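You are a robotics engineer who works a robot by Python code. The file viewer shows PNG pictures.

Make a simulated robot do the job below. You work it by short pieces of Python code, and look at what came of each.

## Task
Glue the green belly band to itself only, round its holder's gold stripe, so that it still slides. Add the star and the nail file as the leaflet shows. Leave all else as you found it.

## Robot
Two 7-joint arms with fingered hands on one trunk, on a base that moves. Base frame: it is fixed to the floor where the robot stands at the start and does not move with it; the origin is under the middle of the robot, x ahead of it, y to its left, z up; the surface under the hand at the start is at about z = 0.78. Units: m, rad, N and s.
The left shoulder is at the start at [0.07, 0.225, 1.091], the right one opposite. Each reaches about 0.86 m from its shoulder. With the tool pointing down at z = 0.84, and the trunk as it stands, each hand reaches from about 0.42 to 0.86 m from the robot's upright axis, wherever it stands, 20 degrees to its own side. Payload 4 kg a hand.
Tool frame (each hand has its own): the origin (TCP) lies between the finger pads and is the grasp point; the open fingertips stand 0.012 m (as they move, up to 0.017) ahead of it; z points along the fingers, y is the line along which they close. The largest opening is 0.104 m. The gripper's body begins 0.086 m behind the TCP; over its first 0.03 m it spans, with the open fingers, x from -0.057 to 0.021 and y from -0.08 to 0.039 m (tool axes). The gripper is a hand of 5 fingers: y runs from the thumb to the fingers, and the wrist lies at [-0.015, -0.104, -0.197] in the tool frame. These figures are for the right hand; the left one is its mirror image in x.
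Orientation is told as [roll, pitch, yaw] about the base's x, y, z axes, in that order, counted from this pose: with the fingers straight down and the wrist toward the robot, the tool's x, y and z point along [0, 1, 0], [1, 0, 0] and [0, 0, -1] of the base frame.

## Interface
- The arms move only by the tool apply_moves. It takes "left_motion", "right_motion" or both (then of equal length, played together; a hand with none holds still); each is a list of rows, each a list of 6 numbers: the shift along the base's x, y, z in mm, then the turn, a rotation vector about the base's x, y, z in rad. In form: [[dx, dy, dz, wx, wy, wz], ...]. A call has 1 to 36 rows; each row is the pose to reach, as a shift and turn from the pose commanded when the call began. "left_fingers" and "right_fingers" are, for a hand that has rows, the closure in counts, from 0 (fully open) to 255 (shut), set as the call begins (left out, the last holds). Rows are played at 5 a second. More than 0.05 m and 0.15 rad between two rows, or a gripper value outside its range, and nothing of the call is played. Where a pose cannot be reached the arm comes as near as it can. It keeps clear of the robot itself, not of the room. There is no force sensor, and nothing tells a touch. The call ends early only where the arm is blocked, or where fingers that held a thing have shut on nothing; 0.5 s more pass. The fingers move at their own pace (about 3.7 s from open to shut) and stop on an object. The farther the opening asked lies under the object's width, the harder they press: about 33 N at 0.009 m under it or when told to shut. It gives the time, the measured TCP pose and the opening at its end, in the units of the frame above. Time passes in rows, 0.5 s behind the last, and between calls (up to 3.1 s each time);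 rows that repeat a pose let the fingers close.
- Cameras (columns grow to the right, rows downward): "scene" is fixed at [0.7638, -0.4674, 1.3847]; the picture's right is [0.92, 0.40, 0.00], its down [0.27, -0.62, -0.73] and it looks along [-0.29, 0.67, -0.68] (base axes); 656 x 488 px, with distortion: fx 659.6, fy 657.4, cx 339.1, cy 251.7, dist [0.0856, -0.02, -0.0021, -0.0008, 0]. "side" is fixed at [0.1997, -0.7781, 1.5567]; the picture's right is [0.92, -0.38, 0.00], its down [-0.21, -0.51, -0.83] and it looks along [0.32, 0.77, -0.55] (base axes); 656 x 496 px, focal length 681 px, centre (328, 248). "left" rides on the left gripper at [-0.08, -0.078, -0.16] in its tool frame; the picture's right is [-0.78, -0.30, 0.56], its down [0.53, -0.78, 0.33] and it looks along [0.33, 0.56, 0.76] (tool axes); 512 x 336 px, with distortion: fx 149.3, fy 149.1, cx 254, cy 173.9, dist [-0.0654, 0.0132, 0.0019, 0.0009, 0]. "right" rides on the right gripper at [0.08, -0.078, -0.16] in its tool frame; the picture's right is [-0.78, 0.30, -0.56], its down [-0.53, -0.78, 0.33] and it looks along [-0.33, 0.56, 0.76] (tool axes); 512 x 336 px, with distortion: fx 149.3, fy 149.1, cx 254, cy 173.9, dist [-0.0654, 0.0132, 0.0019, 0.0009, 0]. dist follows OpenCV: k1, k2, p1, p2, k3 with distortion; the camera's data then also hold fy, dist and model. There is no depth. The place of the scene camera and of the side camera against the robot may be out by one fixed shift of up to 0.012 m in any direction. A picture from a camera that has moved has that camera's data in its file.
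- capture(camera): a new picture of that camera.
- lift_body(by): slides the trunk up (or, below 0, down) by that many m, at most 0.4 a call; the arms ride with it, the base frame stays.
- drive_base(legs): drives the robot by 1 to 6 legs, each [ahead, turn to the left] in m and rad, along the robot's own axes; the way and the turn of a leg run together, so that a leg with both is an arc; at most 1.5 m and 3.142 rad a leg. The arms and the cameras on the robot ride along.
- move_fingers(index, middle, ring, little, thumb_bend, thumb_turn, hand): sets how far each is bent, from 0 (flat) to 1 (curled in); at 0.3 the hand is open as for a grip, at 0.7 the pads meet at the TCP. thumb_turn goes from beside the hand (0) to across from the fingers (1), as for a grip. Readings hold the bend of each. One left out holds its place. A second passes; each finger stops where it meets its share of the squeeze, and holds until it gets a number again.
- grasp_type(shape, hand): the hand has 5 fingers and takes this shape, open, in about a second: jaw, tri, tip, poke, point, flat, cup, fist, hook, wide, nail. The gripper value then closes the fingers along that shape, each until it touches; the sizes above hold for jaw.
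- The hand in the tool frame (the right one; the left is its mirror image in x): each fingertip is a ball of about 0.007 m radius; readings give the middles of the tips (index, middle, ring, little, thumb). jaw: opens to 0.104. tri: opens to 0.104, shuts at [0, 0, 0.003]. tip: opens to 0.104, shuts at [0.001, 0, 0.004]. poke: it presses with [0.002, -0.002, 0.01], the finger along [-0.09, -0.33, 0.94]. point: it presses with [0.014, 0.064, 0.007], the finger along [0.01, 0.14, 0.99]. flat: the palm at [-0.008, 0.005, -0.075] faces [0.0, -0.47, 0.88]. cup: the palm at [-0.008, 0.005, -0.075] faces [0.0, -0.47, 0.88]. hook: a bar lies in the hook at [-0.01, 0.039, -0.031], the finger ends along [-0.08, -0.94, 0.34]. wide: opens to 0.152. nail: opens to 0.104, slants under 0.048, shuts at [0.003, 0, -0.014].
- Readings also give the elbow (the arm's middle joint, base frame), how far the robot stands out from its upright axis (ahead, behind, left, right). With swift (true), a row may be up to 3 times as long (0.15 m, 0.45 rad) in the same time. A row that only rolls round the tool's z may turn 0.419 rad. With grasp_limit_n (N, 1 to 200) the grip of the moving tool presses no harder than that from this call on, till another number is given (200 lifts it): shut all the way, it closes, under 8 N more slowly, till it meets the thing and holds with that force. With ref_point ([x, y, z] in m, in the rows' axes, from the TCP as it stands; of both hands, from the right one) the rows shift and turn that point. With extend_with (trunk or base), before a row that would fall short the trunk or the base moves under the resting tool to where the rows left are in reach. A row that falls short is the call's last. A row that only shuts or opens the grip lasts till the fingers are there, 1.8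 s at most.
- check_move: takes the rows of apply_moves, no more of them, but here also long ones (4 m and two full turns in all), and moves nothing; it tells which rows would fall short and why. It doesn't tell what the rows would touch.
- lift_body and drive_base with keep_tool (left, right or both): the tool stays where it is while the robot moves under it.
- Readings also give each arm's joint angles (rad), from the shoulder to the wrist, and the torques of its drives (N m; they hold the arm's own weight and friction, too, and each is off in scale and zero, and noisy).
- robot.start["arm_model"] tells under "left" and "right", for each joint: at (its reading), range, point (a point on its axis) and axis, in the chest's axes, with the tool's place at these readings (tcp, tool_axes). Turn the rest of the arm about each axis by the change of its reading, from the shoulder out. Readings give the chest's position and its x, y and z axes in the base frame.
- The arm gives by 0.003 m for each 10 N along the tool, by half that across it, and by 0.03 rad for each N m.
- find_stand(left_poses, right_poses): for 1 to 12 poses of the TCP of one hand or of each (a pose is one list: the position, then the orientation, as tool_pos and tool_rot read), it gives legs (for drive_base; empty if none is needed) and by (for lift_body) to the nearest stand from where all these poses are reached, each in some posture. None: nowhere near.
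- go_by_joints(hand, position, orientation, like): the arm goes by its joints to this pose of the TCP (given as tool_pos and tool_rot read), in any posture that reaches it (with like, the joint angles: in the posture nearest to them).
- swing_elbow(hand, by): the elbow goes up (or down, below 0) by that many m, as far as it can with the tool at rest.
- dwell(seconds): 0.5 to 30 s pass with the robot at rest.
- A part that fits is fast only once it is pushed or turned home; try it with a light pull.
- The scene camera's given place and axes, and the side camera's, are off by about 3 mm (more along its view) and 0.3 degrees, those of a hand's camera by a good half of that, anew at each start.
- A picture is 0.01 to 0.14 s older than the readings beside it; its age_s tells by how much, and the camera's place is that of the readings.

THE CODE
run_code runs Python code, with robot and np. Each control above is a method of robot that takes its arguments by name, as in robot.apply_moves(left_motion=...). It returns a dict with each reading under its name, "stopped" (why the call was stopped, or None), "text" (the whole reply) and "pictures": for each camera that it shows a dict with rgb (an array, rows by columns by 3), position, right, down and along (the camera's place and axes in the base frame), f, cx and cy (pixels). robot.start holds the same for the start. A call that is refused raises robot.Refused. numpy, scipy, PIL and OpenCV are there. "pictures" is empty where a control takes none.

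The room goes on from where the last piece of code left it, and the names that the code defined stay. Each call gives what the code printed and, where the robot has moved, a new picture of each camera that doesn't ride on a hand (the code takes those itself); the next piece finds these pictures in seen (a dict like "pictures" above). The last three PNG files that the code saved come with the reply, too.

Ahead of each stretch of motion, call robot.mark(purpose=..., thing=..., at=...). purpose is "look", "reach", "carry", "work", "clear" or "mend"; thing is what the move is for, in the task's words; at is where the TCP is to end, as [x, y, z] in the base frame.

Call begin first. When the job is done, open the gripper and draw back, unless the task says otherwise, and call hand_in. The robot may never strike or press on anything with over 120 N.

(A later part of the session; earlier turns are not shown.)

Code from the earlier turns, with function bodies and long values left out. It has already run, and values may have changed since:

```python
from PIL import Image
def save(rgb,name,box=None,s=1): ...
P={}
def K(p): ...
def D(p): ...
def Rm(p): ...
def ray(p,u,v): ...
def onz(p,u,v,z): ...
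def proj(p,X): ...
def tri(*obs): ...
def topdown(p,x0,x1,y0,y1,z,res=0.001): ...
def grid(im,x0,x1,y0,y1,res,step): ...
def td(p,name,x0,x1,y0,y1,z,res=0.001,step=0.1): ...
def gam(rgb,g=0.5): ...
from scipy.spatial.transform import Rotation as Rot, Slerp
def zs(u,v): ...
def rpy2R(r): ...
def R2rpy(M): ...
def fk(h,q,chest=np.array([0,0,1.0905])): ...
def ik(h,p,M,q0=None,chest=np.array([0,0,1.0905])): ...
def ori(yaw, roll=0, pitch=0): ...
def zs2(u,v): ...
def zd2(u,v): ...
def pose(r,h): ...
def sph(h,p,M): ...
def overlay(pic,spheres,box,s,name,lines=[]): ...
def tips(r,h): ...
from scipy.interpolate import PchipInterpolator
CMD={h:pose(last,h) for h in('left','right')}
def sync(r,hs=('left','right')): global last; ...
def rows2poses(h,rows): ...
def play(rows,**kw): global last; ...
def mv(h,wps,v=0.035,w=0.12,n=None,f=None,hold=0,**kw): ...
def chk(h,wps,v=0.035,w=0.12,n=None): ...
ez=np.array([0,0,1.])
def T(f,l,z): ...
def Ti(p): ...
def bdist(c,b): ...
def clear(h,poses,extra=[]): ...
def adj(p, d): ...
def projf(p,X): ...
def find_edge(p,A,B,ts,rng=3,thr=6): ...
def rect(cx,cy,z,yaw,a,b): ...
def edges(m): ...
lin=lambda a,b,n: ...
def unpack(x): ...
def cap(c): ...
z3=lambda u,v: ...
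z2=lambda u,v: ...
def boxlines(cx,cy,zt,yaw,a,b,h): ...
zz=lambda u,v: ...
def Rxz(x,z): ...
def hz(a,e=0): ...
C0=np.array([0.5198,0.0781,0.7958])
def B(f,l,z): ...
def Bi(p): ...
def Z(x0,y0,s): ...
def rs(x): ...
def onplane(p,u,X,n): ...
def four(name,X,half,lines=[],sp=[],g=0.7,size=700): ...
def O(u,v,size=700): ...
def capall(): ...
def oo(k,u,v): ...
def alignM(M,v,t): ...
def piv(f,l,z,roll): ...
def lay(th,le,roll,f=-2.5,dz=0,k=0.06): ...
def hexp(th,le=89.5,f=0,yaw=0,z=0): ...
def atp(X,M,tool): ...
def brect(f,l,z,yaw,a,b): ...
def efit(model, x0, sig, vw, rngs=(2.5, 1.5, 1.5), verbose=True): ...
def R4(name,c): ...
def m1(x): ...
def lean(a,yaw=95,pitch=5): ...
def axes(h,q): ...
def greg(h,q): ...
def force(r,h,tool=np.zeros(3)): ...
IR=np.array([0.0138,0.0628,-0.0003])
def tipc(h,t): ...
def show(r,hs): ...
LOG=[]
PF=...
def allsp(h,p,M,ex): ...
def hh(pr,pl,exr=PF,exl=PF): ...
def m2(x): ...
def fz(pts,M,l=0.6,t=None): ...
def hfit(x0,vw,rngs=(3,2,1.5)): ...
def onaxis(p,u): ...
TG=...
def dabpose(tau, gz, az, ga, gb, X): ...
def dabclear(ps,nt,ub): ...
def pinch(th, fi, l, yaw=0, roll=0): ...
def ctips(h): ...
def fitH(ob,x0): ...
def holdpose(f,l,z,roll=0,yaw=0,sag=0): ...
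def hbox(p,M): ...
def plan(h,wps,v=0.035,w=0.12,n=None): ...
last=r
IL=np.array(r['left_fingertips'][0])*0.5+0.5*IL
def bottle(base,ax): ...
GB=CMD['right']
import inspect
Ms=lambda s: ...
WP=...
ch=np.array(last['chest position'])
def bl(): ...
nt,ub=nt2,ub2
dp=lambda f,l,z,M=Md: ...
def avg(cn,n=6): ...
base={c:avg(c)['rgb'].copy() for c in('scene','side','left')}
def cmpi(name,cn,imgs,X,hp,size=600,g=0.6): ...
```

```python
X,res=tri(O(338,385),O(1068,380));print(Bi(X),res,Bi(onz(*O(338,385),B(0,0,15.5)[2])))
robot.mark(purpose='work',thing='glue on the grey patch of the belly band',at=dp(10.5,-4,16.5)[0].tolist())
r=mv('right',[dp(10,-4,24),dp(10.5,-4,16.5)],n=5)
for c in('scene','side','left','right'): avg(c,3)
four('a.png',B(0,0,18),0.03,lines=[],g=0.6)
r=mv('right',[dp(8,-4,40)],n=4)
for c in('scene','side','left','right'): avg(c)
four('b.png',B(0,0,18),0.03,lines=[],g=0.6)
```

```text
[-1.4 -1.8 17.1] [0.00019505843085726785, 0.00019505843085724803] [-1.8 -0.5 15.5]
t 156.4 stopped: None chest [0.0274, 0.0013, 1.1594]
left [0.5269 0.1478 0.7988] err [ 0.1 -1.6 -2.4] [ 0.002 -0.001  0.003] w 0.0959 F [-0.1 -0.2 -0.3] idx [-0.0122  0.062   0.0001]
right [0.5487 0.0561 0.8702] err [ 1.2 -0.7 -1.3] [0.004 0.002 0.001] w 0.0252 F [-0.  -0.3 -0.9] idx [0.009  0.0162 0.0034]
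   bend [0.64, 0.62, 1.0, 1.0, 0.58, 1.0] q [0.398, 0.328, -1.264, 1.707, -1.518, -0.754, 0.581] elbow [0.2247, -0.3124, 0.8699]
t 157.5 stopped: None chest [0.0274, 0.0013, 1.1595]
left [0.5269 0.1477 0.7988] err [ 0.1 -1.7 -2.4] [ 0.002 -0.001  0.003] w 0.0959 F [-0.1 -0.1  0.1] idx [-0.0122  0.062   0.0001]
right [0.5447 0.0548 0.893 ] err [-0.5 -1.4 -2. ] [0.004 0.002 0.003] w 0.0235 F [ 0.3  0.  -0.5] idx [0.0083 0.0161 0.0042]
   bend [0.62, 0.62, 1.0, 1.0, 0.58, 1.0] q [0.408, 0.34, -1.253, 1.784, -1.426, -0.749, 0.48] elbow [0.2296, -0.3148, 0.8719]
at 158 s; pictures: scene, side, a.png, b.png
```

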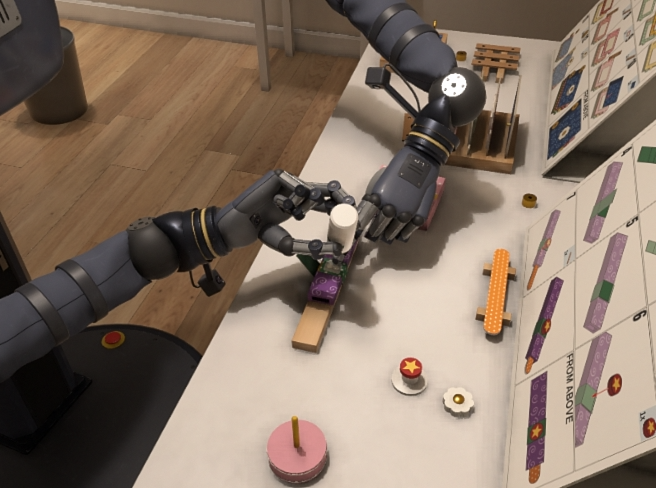

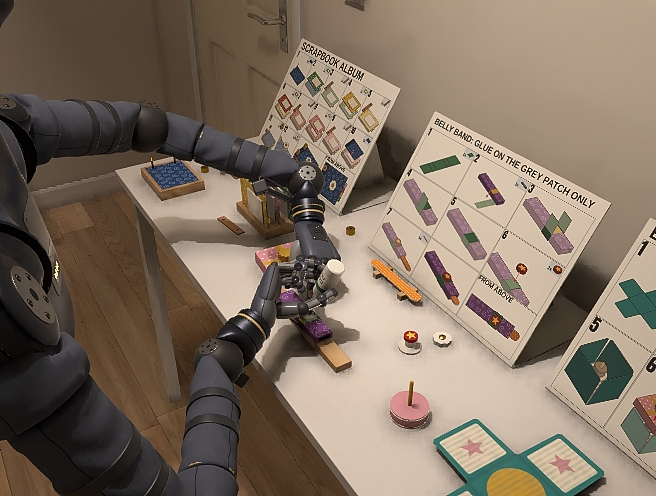

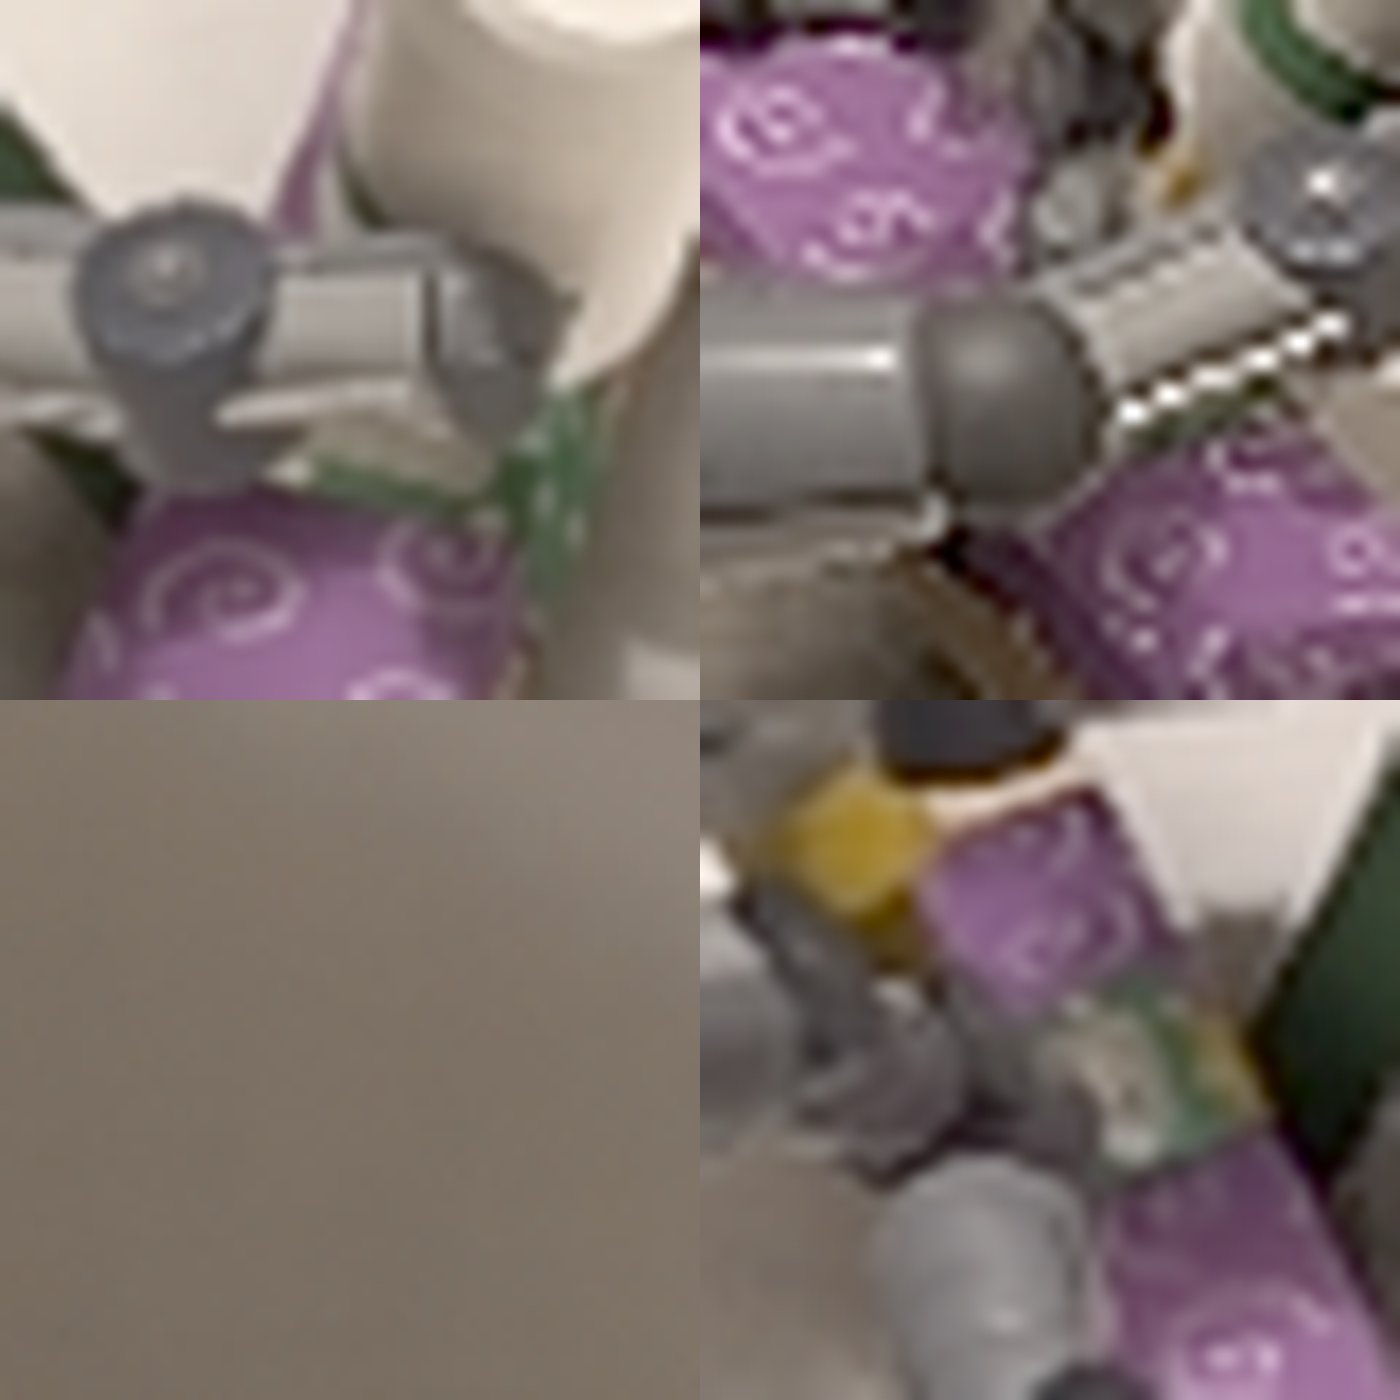

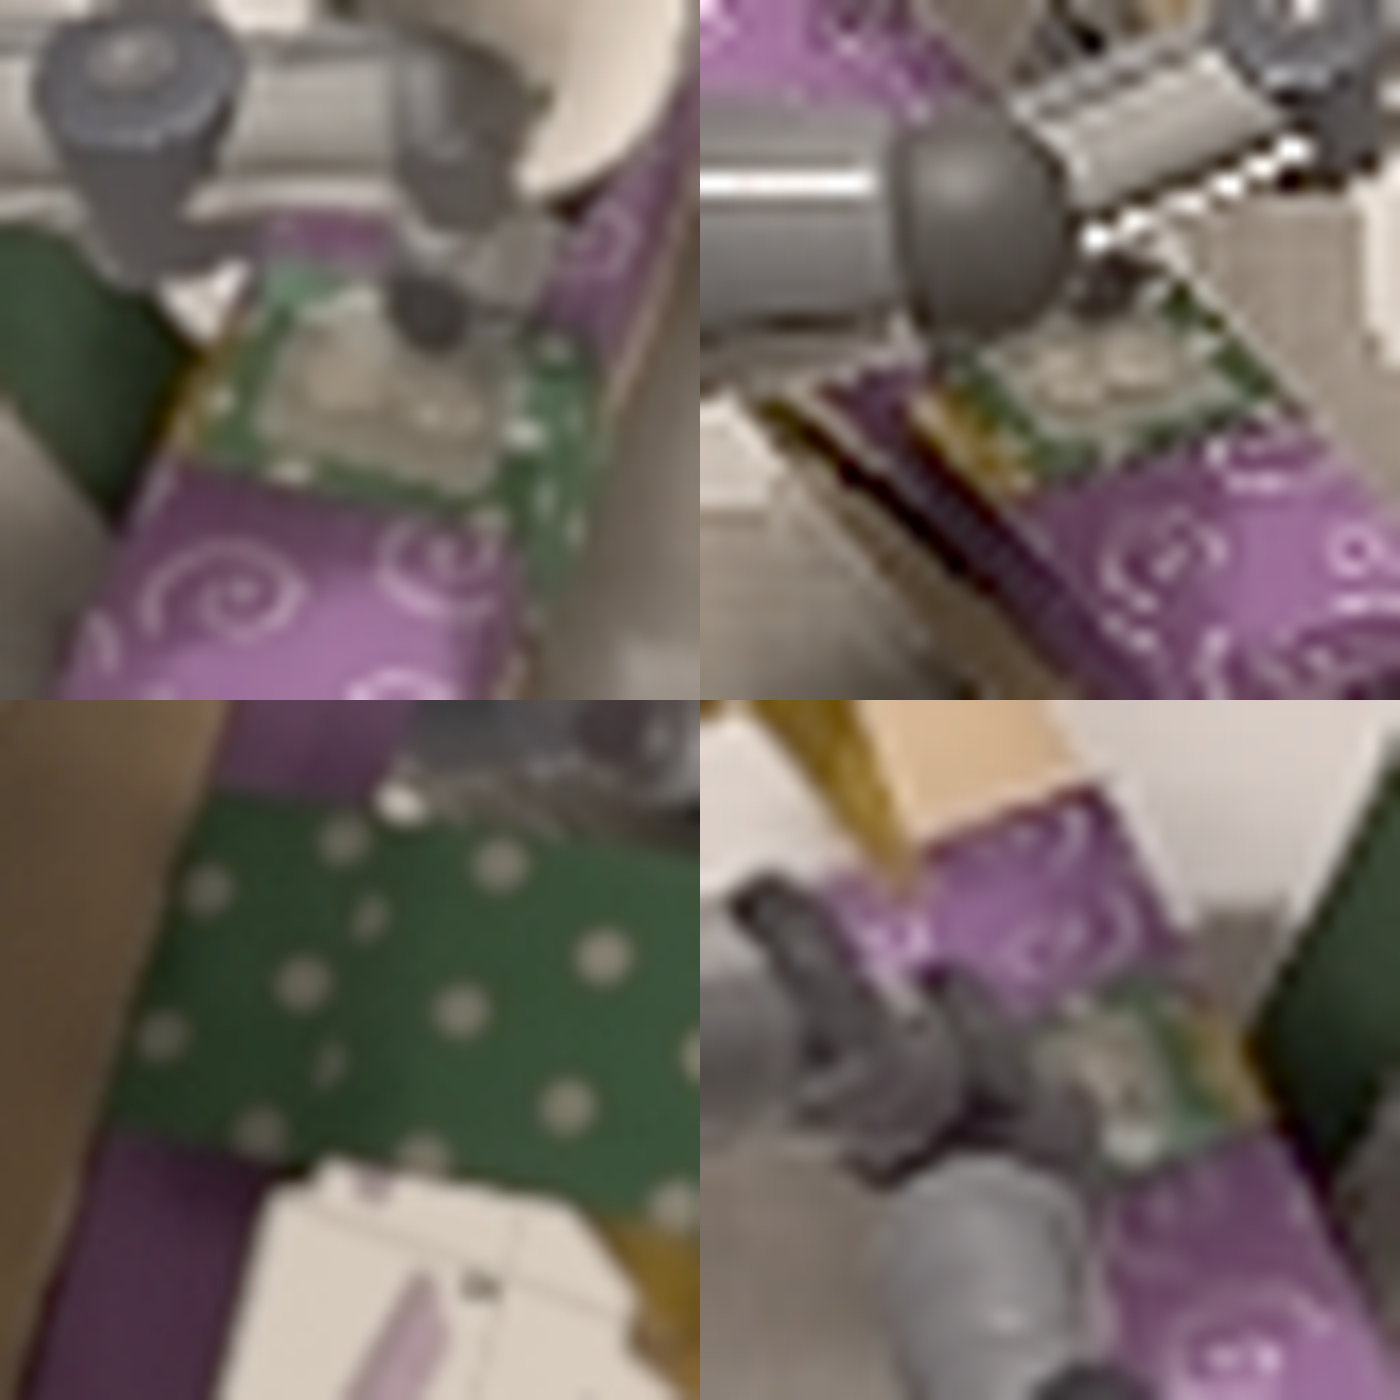

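```python
WB=[dp(-3,-10,95,Ms(0.77)),(np.array([0.52,-0.06,0.955]),Ms(0.55)),WP[1],WP[0],(GB[0]+np.array([-0.003,0.002,0.025]),GB[1])]
rows=plan('right',WB,v=0.045,w=0.135);print(len(rows))
print(np.min([dabclear(ps,nt,ub) for ps in rows2poses('right',rows)],0))
if len(rows)<=36:
    robot.mark(purpose='carry',thing='glue bottle',at=GB[0].tolist())
    r=play({'right':rows})
    for c in('scene','side','left','right'): avg(c,4)
    four('a.png',CMD['right'][0]+CMD['right'][1]@ub*0.01,0.08,lines=bl())
    four('b.png',B(-5,0,18),0.045,lines=[],g=0.8)
```

```text
31
[0.021 0.037 0.016]
t 164.2 stopped: None chest [0.0276, 0.0011, 1.1597]
left [0.527  0.1476 0.7987] err [ 0.2 -1.8 -2.5] [ 0.002 -0.001  0.003] w 0.0959 F [0. 0. 0.] idx [-0.0122  0.062   0.0001]
right [ 0.6862 -0.5538  0.8501] err [ 0.2 -2.3 -2.4] [ 0.    -0.003  0.   ] w 0.0234 F [ 2.  -1.7 -1.1] idx [0.0083 0.0161 0.0042]
   bend [0.62, 0.62, 1.0, 1.0, 0.58, 1.0] q [0.33, 0.572, -0.133, 1.332, -0.572, -0.885, 2.613] elbow [0.2061, -0.405, 0.9015]
at 164 s; pictures: scene, side, a.png, b.png
```

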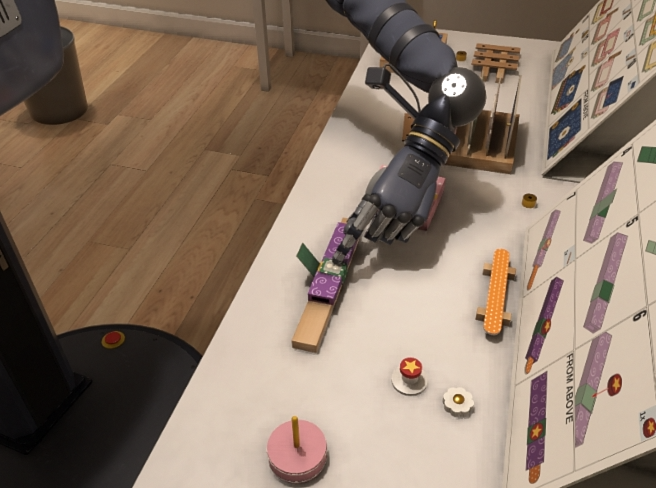

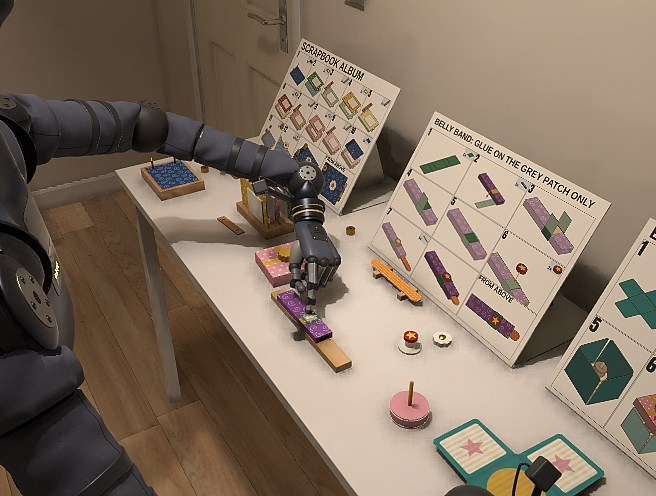

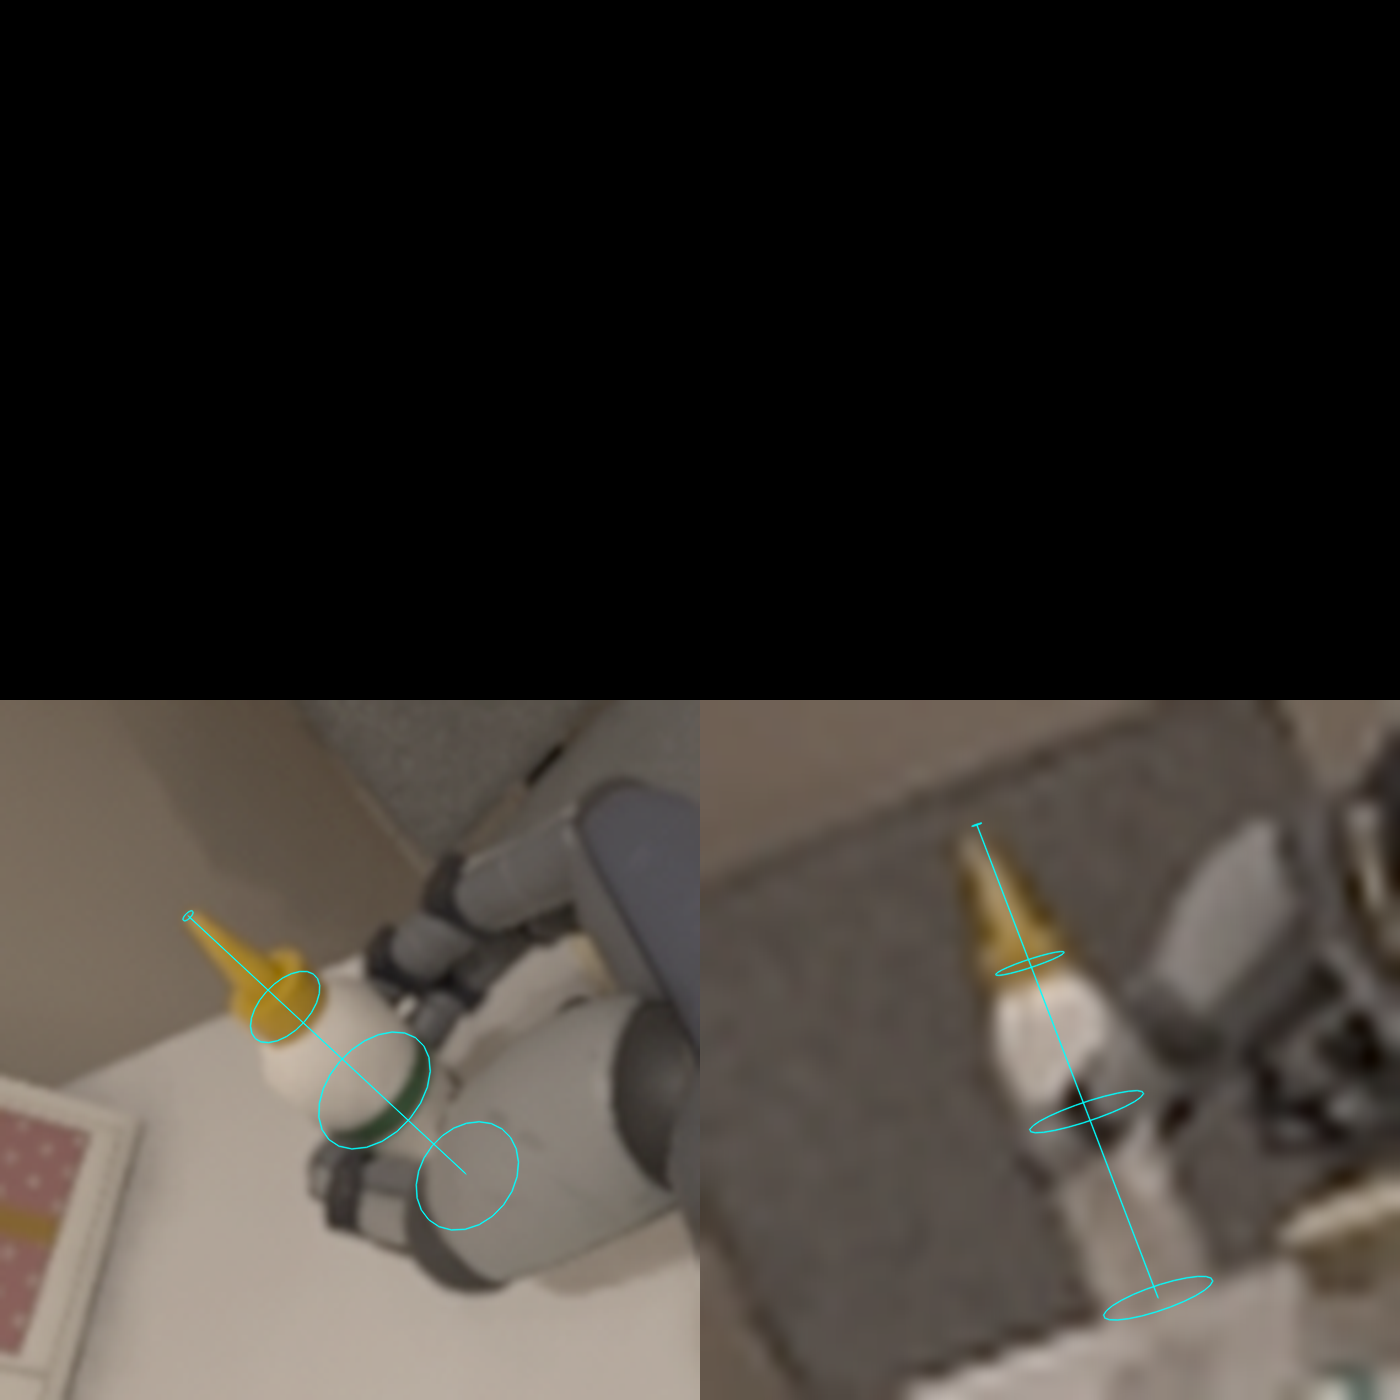

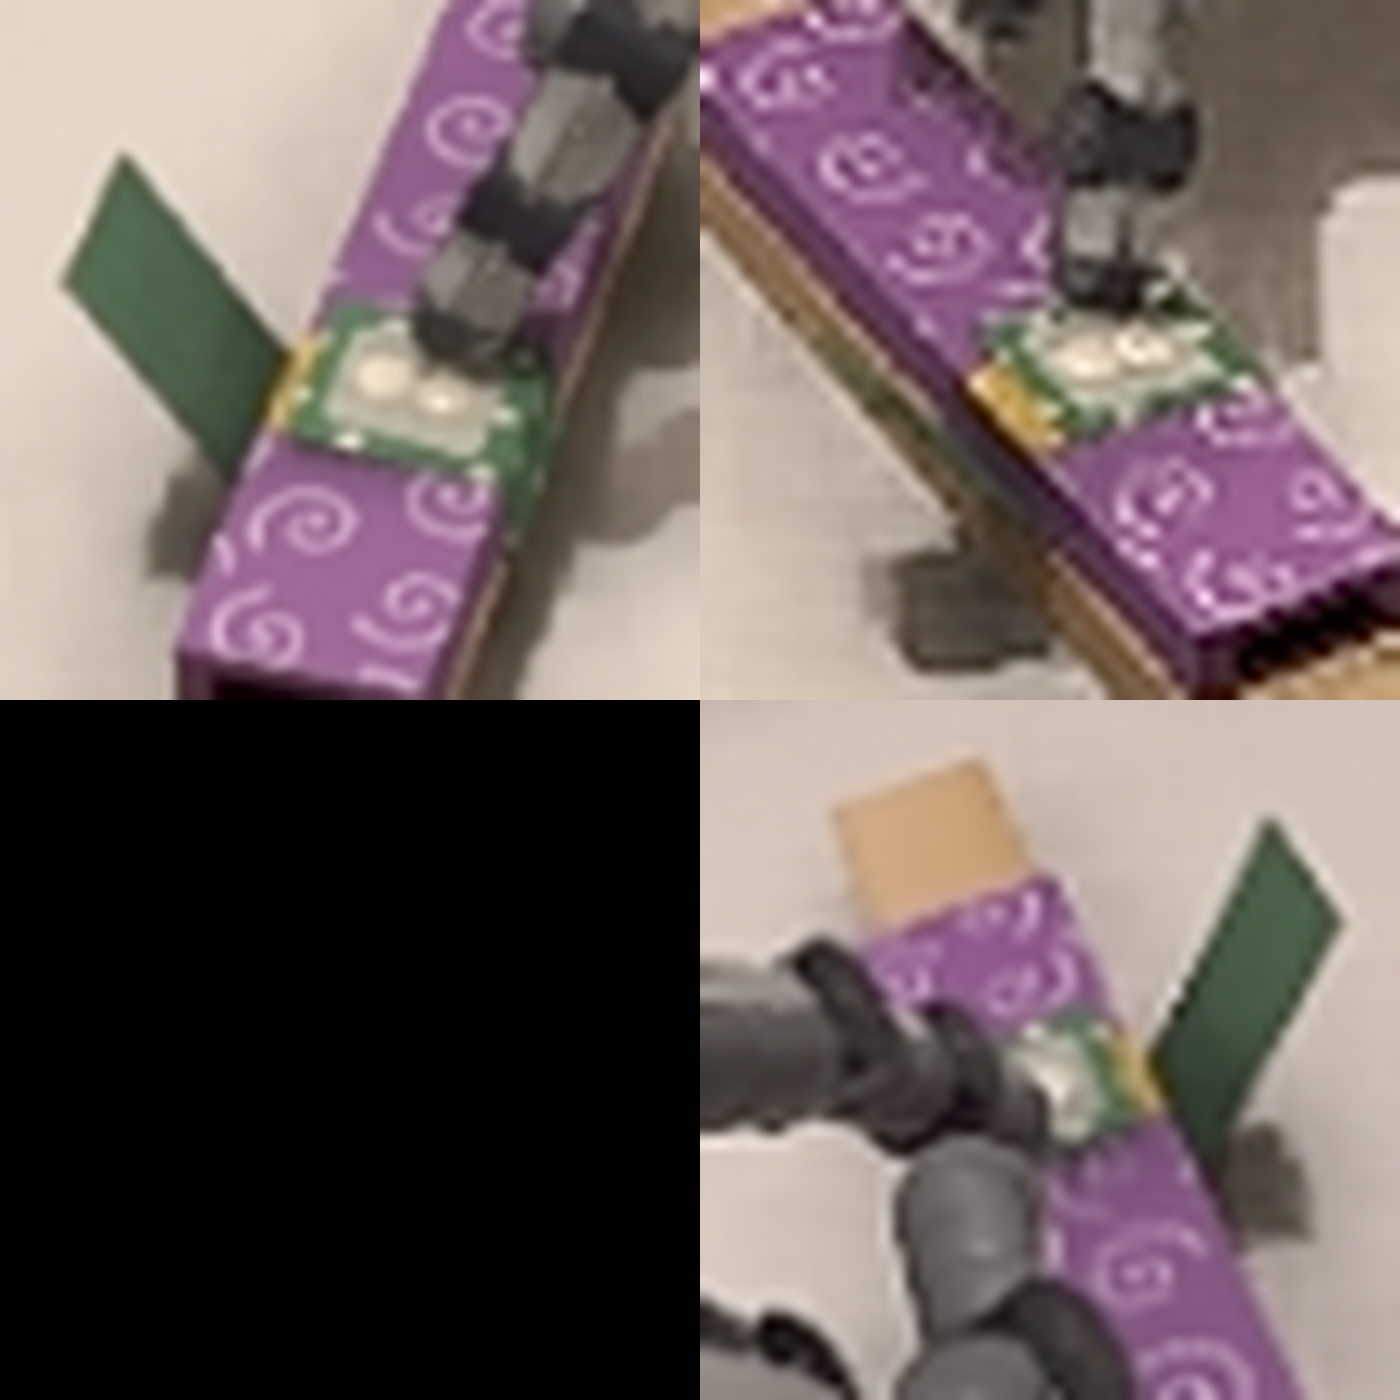

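```python
r=mv('right',[GB[0]+np.array([0,0,-0.0005])],n=5)
robot.mark(purpose='clear',thing='glue bottle',at=(GB[0]-hz(-10)*0.06+ez*0.06).tolist())
r=mv('right',[CMD['right'][0]],n=1,f=110)
for c in('left','right'): avg(c,4)
four('a.png',CMD['right'][0]+CMD['right'][1]@ub*0.01,0.08,lines=bl())
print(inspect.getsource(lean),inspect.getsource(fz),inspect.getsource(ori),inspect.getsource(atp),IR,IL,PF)
```

```text
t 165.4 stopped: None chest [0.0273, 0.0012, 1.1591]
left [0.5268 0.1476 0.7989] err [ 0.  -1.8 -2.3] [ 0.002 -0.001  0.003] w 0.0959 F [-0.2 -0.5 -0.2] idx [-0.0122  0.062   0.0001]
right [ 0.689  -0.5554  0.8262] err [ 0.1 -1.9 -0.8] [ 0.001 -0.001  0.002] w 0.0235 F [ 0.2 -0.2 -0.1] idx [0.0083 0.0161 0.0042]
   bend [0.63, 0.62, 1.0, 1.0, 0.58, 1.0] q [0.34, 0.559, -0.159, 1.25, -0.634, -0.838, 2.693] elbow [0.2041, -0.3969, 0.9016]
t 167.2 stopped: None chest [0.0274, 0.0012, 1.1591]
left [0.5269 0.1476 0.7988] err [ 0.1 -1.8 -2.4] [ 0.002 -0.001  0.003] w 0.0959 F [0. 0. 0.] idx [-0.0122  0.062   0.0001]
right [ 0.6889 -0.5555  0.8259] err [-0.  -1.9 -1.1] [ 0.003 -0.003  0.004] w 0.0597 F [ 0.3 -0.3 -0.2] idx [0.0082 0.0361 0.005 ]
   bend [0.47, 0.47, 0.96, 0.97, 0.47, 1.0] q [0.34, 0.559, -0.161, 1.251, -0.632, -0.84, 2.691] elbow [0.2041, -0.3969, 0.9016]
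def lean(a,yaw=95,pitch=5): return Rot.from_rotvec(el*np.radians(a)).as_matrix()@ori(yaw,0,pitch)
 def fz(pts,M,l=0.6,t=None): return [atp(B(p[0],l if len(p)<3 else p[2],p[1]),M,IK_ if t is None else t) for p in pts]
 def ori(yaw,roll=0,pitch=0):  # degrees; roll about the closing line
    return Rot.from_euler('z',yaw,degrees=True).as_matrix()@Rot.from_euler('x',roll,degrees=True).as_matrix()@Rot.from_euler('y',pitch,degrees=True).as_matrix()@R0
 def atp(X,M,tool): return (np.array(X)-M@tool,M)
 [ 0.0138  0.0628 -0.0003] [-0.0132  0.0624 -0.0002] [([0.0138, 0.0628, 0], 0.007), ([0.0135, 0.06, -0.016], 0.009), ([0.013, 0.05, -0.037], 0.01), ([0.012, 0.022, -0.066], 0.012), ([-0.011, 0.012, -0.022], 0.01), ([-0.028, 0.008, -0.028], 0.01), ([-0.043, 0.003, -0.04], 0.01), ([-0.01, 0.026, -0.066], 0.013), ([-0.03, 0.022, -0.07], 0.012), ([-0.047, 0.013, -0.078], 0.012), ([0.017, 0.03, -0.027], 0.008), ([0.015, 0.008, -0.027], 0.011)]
at 167 s; pictures: scene, side, a.png
```

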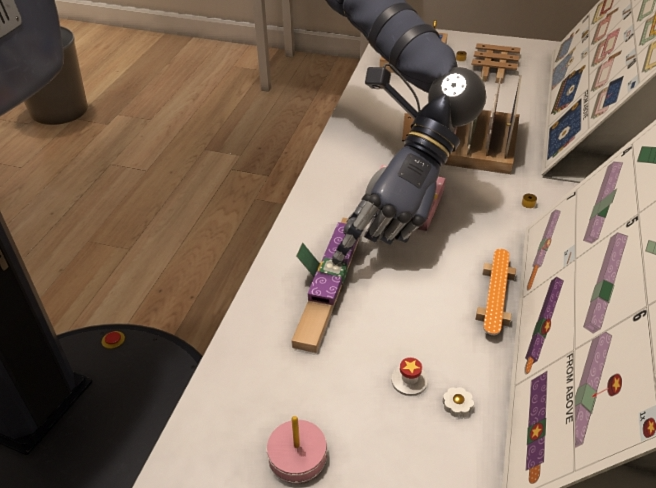

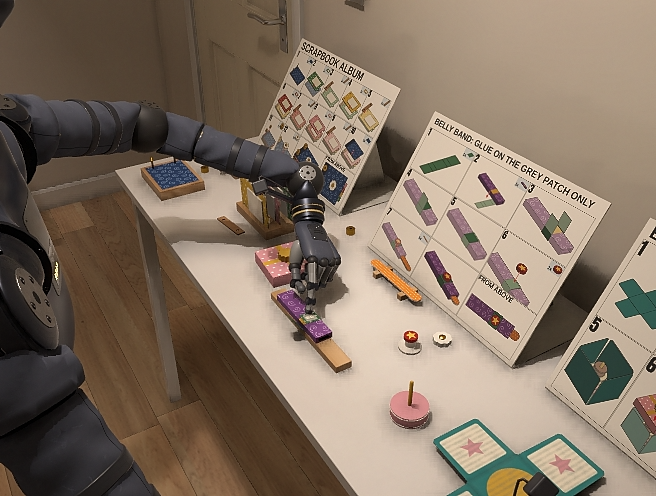

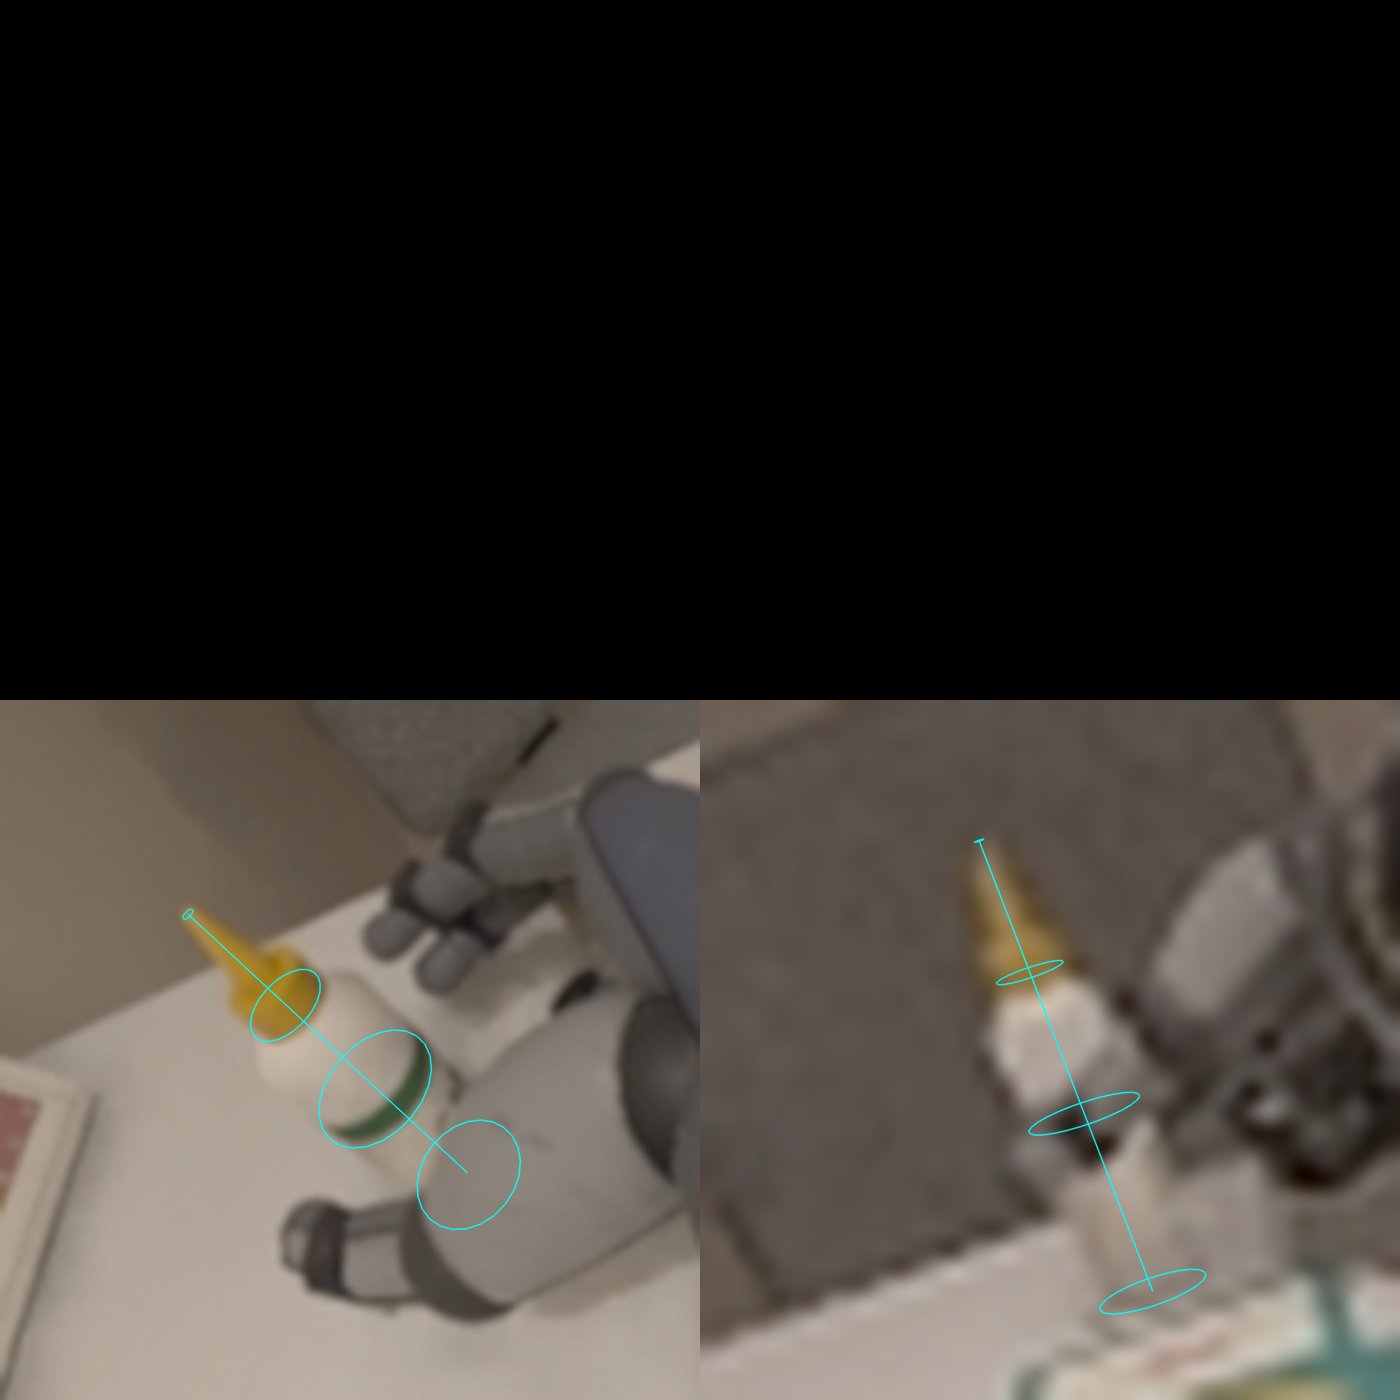

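```python
four('b.png',B(-5,0,18),0.045,lines=[],g=0.8)
for a,b in(((125,152),(1343,922)),((62,285),(1270,815))):
    X,res=tri(O(*a),O(*b));print(Bi(X),res)
def spm(h,ps,ex):
    s=allsp(h,*ps,ex);c=np.array([a for a,b in s]);r=np.array([b for a,b in s]);b=Ti(c-C0)
    return round(float((np.hypot(np.maximum(-0.110-b[:,0],0),np.maximum(c[:,2]-0.782,0))-r).min()),3)
for yaw in(95,75,60):
  for a,(f_,z_) in[(-58,(-52,30.5)),(-55,(-27,36)),(-50,(-10,36)),(-45,(-4.5,33.5)),(-35,(-4.5,33.5)),(-35,(3,22))]:
    ps=atp(B(f_,-3,z_),lean(a,yaw),IR);q,e,pts=ik('right',*ps,np.array([0.39,0.34,-1.27,1.75,-1.48,-0.76,0.53]),ch)
    print(yaw,a,f_,z_,hh(ps,CMD['left']),spm('right',ps,PF),q.round(2),round(e,4),pts[3].round(2))
for l_ in LOG:
    if l_['right_shape']=='point': print(l_['clock'],l_['right_joint angles'],l_['right_tool_rot'])
```

```text
[-39.7  12.4  35.5] [0.00013011045277002854, 0.00013011045277004757]
[-39.8 -13.6  35.3] [4.897311971712662e-05, 4.897311971705669e-05]
95 -58 -52 30.5 (0.045, 9, 9) 0.037 [ 0.92  0.68 -1.66  2.19 -0.19 -0.84  0.08] 0.0 [ 0.31 -0.41  0.99]
95 -55 -27 36 (0.023, 9, 9) 0.043 [ 1.05  0.65 -1.69  2.13 -0.05 -0.8   0.1 ] 0.0 [ 0.33 -0.41  1.02]
95 -50 -10 36 (0.01, 9, 9) 0.043 [ 1.18  0.62 -1.75  2.07  0.13 -0.75  0.12] 0.0 [ 0.35 -0.4   1.05]
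95 -45 -4.5 33.5 (0.005, 9, 9) 0.04 [ 1.28  0.59 -1.8   2.02  0.28 -0.7   0.13] 0.0 [ 0.37 -0.39  1.07]
95 -35 -4.5 33.5 (0.005, 9, 9) 0.04 [ 1.13  0.59 -1.53  1.95  0.71 -0.79 -0.28] 0.0 [ 0.35 -0.39  1.04]
95 -35 3 22 (-0.002, 9, 9) 0.029 [ 1.2   0.57 -1.64  1.91  0.69 -0.7  -0.2 ] 0.0 [ 0.36 -0.39  1.05]
75 -58 -52 30.5 (0.045, 9, 9) 0.031 [ 0.57  0.67 -1.45  2.15 -0.56 -0.79  0.38] 0.0 [ 0.24 -0.41  0.93]
75 -55 -27 36 (0.023, 9, 9) 0.039 [ 0.68  0.66 -1.47  2.12 -0.4  -0.79  0.37] 0.0 [ 0.27 -0.41  0.95]
75 -50 -10 36 (0.01, 9, 9) 0.042 [ 0.8   0.64 -1.5   2.09 -0.21 -0.79  0.35] 0.0 [ 0.3  -0.4   0.97]
75 -45 -4.5 33.5 (0.005, 9, 9) 0.04 [ 0.87  0.63 -1.51  2.07 -0.04 -0.8   0.33] 0.0 [ 0.31 -0.4   0.98]
75 -35 -4.5 33.5 (0.005, 9, 9) 0.04 [ 0.96  0.62 -1.49  2.05  0.29 -0.83  0.23] 0.0 [ 0.33 -0.4   1.  ]
75 -35 3 22 (-0.002, 9, 9) 0.029 [ 0.98  0.6  -1.53  2.    0.27 -0.79  0.26] 0.0 [ 0.33 -0.4   1.  ]
60 -58 -52 30.5 (0.045, 9, 9) 0.022 [ 0.32  0.61 -1.29  2.09 -0.85 -0.76  0.64] 0.0 [ 0.19 -0.4   0.89]
60 -55 -27 36 (0.023, 9, 9) 0.029 [ 0.43  0.6  -1.31  2.08 -0.66 -0.78  0.59] 0.0 [ 0.22 -0.39  0.9 ]
60 -50 -10 36 (0.01, 9, 9) 0.033 [ 0.53  0.59 -1.33  2.07 -0.46 -0.81  0.54] 0.0 [ 0.25 -0.39  0.92]
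60 -45 -4.5 33.5 (0.005, 9, 9) 0.035 [ 0.6   0.58 -1.34  2.07 -0.29 -0.85  0.5 ] 0.0 [ 0.26 -0.39  0.93]
60 -35 -4.5 33.5 (0.005, 9, 9) 0.04 [ 0.7   0.57 -1.33  2.09  0.03 -0.94  0.41] 0.0 [ 0.29 -0.39  0.94]
60 -35 3 22 (-0.002, 9, 9) 0.029 [ 0.71  0.57 -1.34  2.04  0.02 -0.9   0.43] 0.0 [ 0.29 -0.38  0.94]
53.3 [0.599, 0.665, -1.449, 2.145, -0.267, -0.77, -0.106] [-1.008, -0.01, 1.61]
55.6 [0.73, 0.641, -1.45, 2.108, -0.129, -0.768, -0.124] [-1.008, -0.01, 1.61]
57.1 [0.731, 0.628, -1.447, 2.056, -0.126, -0.724, -0.124] [-1.008, -0.008, 1.612]
58.9 [0.712, 0.737, -1.333, 2.276, 0.143, -0.892, 0.042] [-0.691, -0.152, 1.418]
at 167 s; pictures: b.png
```

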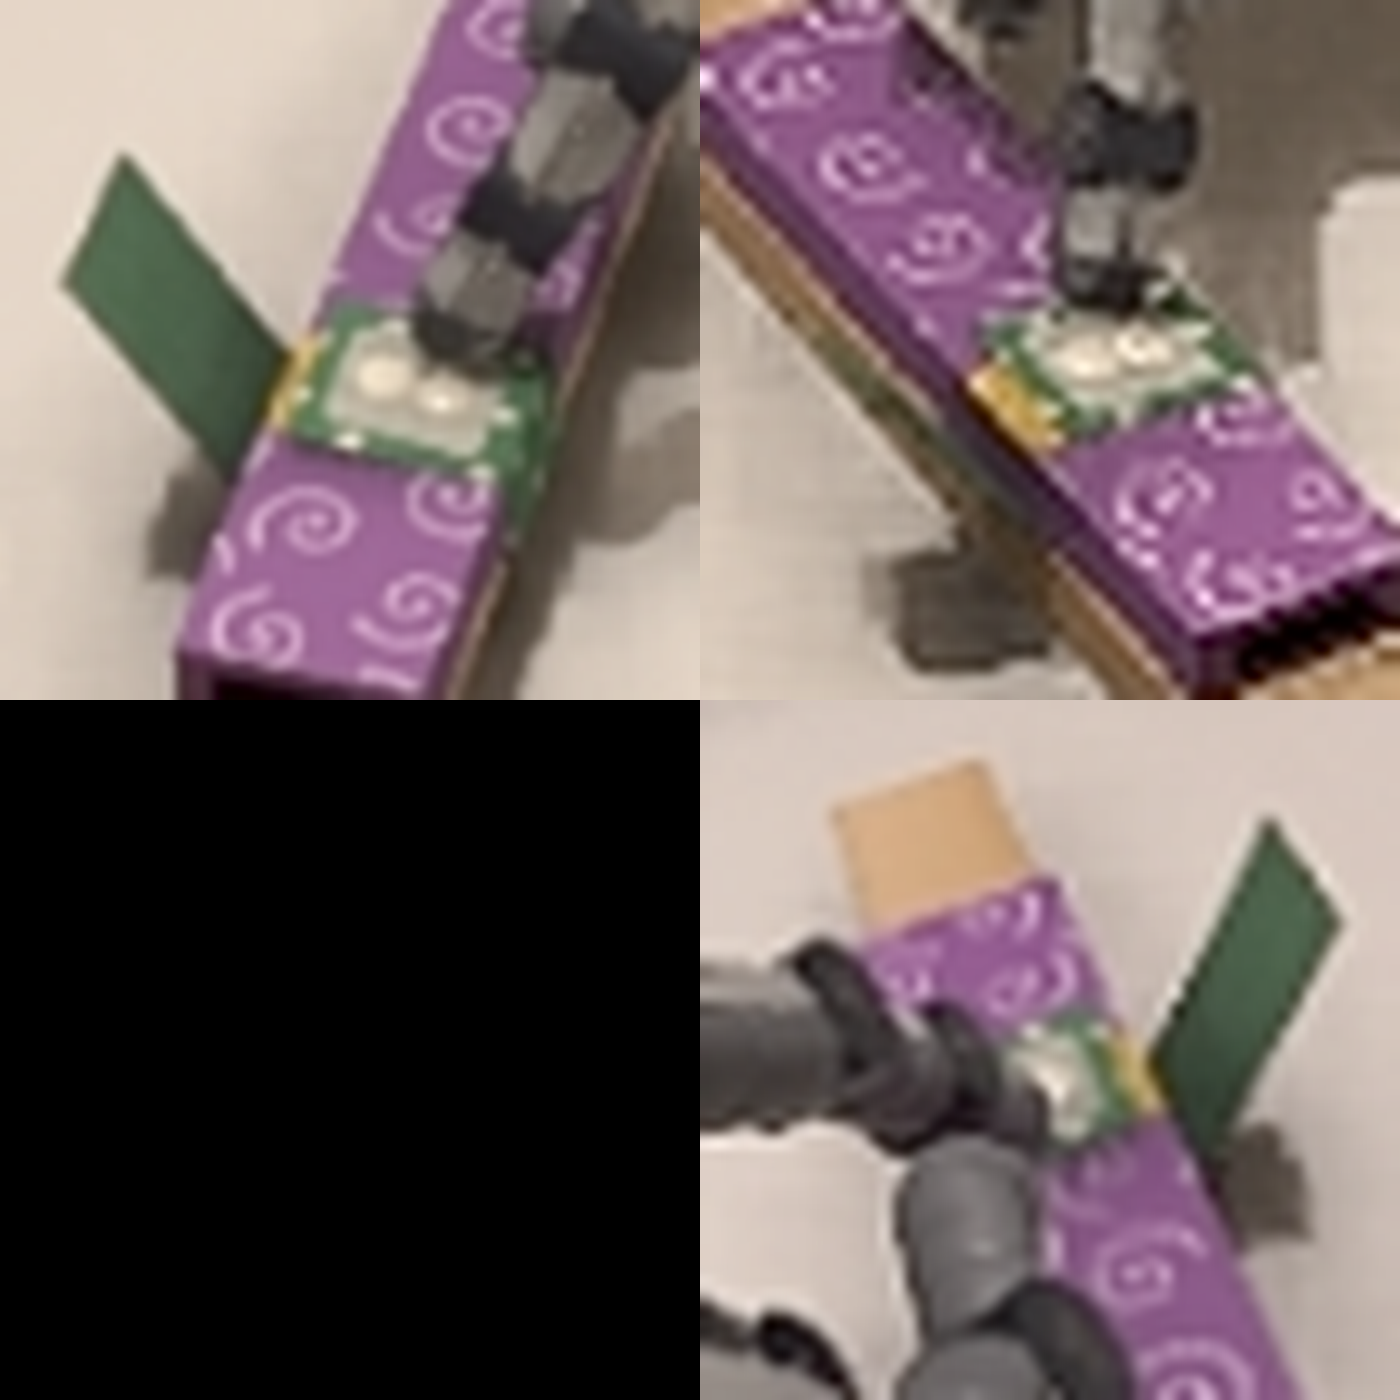

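```python
def _plan(h,wps,v=0.035,w=0.12,n=None):
    p0,M0=CMD[h];ps=[p0];Ms=[M0]
    for wp in wps:
        if isinstance(wp,tuple) and len(wp)==2: p,M=wp
        else: p,M=wp,None
        ps.append(np.array(p,float));Ms.append(Ms[-1] if M is None else M)
    rv=np.array([Rot.from_matrix(M@M0.T).as_rotvec() for M in Ms]);ps=np.array(ps)
    for i in range(1,len(rv)):
        a=np.linalg.norm(rv[i])
        if a>1e-6:
            alt=rv[i]*(a-2*np.pi)/a
            if np.linalg.norm(alt-rv[i-1])<np.linalg.norm(rv[i]-rv[i-1]): rv[i]=alt
    c=[max(np.linalg.norm(ps[i+1]-ps[i])/v,Rot.from_matrix(Ms[i+1]@Ms[i].T).magnitude()/w,1e-3) for i in range(len(ps)-1)]
    s=np.r_[0,np.cumsum(c)]
    if n is None: n=int(np.ceil(s[-1]*1.25))+1
    t=np.linspace(0,1,401);vel=np.minimum(1,np.minimum(t,1-t)/0.2+0.05);u=np.cumsum(vel);u=(u-u[0])/(u[-1]-u[0])
    ss=np.interp(np.arange(1,n+1)/n,t,u)*s[-1]
    return np.c_[(PchipInterpolator(s,ps)(ss)-p0)*1000,Rot.from_rotvec(PchipInterpolator(s,rv)(ss)).as_rotvec()]
Mn=lean(-58,80)
from scipy.spatial.transform import Slerp
def mid(A,B_,s): return Slerp([0,1],Rot.from_matrix([A,B_]))(s).as_matrix()
M1=mid(Ms(0.45),Mn,0.15)
WN=[(GB[0]-hz(-10)*0.05+ez*0.035,GB[1]),(np.array([0.58,-0.47,0.92]),Ms(0.12)),(np.array([0.5,-0.22,0.94]),M1),atp(B(-66,-3,36),Mn,IR)]
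rows=chk('right',WN,v=0.045,w=0.135)
q=np.array(last['right_joint angles'])
for i,ps in enumerate(rows2poses('right',rows)):
    q,e,pts=ik('right',*ps,q,ch)
    s=allsp('right',*ps,TG);db=min(np.hypot(np.linalg.norm((c-GB[0])[:2]),max(0,c[2]-0.89))-r_ for c,r_ in s)
    if i%2==0 or i==len(rows)-1: print(i,ps[0],spm('right',ps,TG),round(db,3),q.round(2))
```

```text
35 every row is in reach
right fingertips at the last pose, as now bent (base frame): [[0.459, 0.036, 0.826], [0.468, 0.032, 0.839], [0.422, -0.015, 0.878], [0.423, -0.02, 0.889], [0.455, -0.038, 0.817]]
0 [ 0.6843 -0.5535  0.8299] 0.011 0.014 [ 0.33  0.56 -0.16  1.28 -0.62 -0.86  2.68]
2 [ 0.6623 -0.551   0.8451] 0.026 0.024 [ 0.25  0.6  -0.13  1.42 -0.56 -0.92  2.64]
4 [ 0.629  -0.5394  0.872 ] 0.053 0.051 [ 0.13  0.65 -0.08  1.63 -0.51 -1.02  2.59]
6 [ 0.5912 -0.4914  0.9119] 0.094 0.101 [ 0.01  0.67 -0.12  1.87 -0.69 -1.17  2.51]
8 [ 0.5661 -0.4396  0.9247] 0.108 0.15 [-0.05  0.66 -0.24  1.98 -0.93 -1.25  2.44]
10 [ 0.5466 -0.3893  0.9308] 0.104 0.199 [-0.08  0.66 -0.36  2.03 -1.16 -1.3   2.35]
12 [ 0.5305 -0.3393  0.9353] 0.104 0.249 [-0.1   0.65 -0.49  2.06 -1.36 -1.32  2.23]
14 [ 0.5172 -0.291   0.9382] 0.107 0.297 [-0.09  0.65 -0.6   2.07 -1.53 -1.3   2.09]
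16 [ 0.5062 -0.2462  0.9397] 0.112 0.343 [-0.09  0.65 -0.69  2.09 -1.64 -1.25  1.94]
18 [ 0.4967 -0.206   0.9396] 0.114 0.385 [-0.08  0.67 -0.77  2.11 -1.71 -1.17  1.79]
20 [ 0.4878 -0.1682  0.9344] 0.11 0.422 [-0.07  0.69 -0.83  2.14 -1.73 -1.05  1.63]
22 [ 0.4794 -0.132   0.9237] 0.104 0.454 [-0.06  0.7  -0.88  2.18 -1.68 -0.92  1.44]
24 [ 0.4719 -0.0977  0.9083] 0.094 0.485 [-0.03  0.71 -0.92  2.21 -1.54 -0.77  1.2 ]
26 [ 0.4655 -0.0655  0.8887] 0.08 0.514 [ 0.05  0.72 -0.99  2.24 -1.28 -0.68  0.88]
28 [ 0.4606 -0.0363  0.866 ] 0.064 0.537 [ 0.21  0.73 -1.13  2.25 -0.93 -0.68  0.53]
30 [ 0.458  -0.0156  0.8467] 0.047 0.542 [ 0.36  0.71 -1.26  2.24 -0.66 -0.73  0.31]
32 [ 0.4569 -0.0035  0.8339] 0.036 0.543 [ 0.46  0.69 -1.33  2.22 -0.5  -0.77  0.19]
34 [0.4565 0.0011 0.8287] 0.032 0.544 [ 0.5   0.68 -1.36  2.21 -0.43 -0.78  0.15]
at 167 s; pictures: scene, side
```

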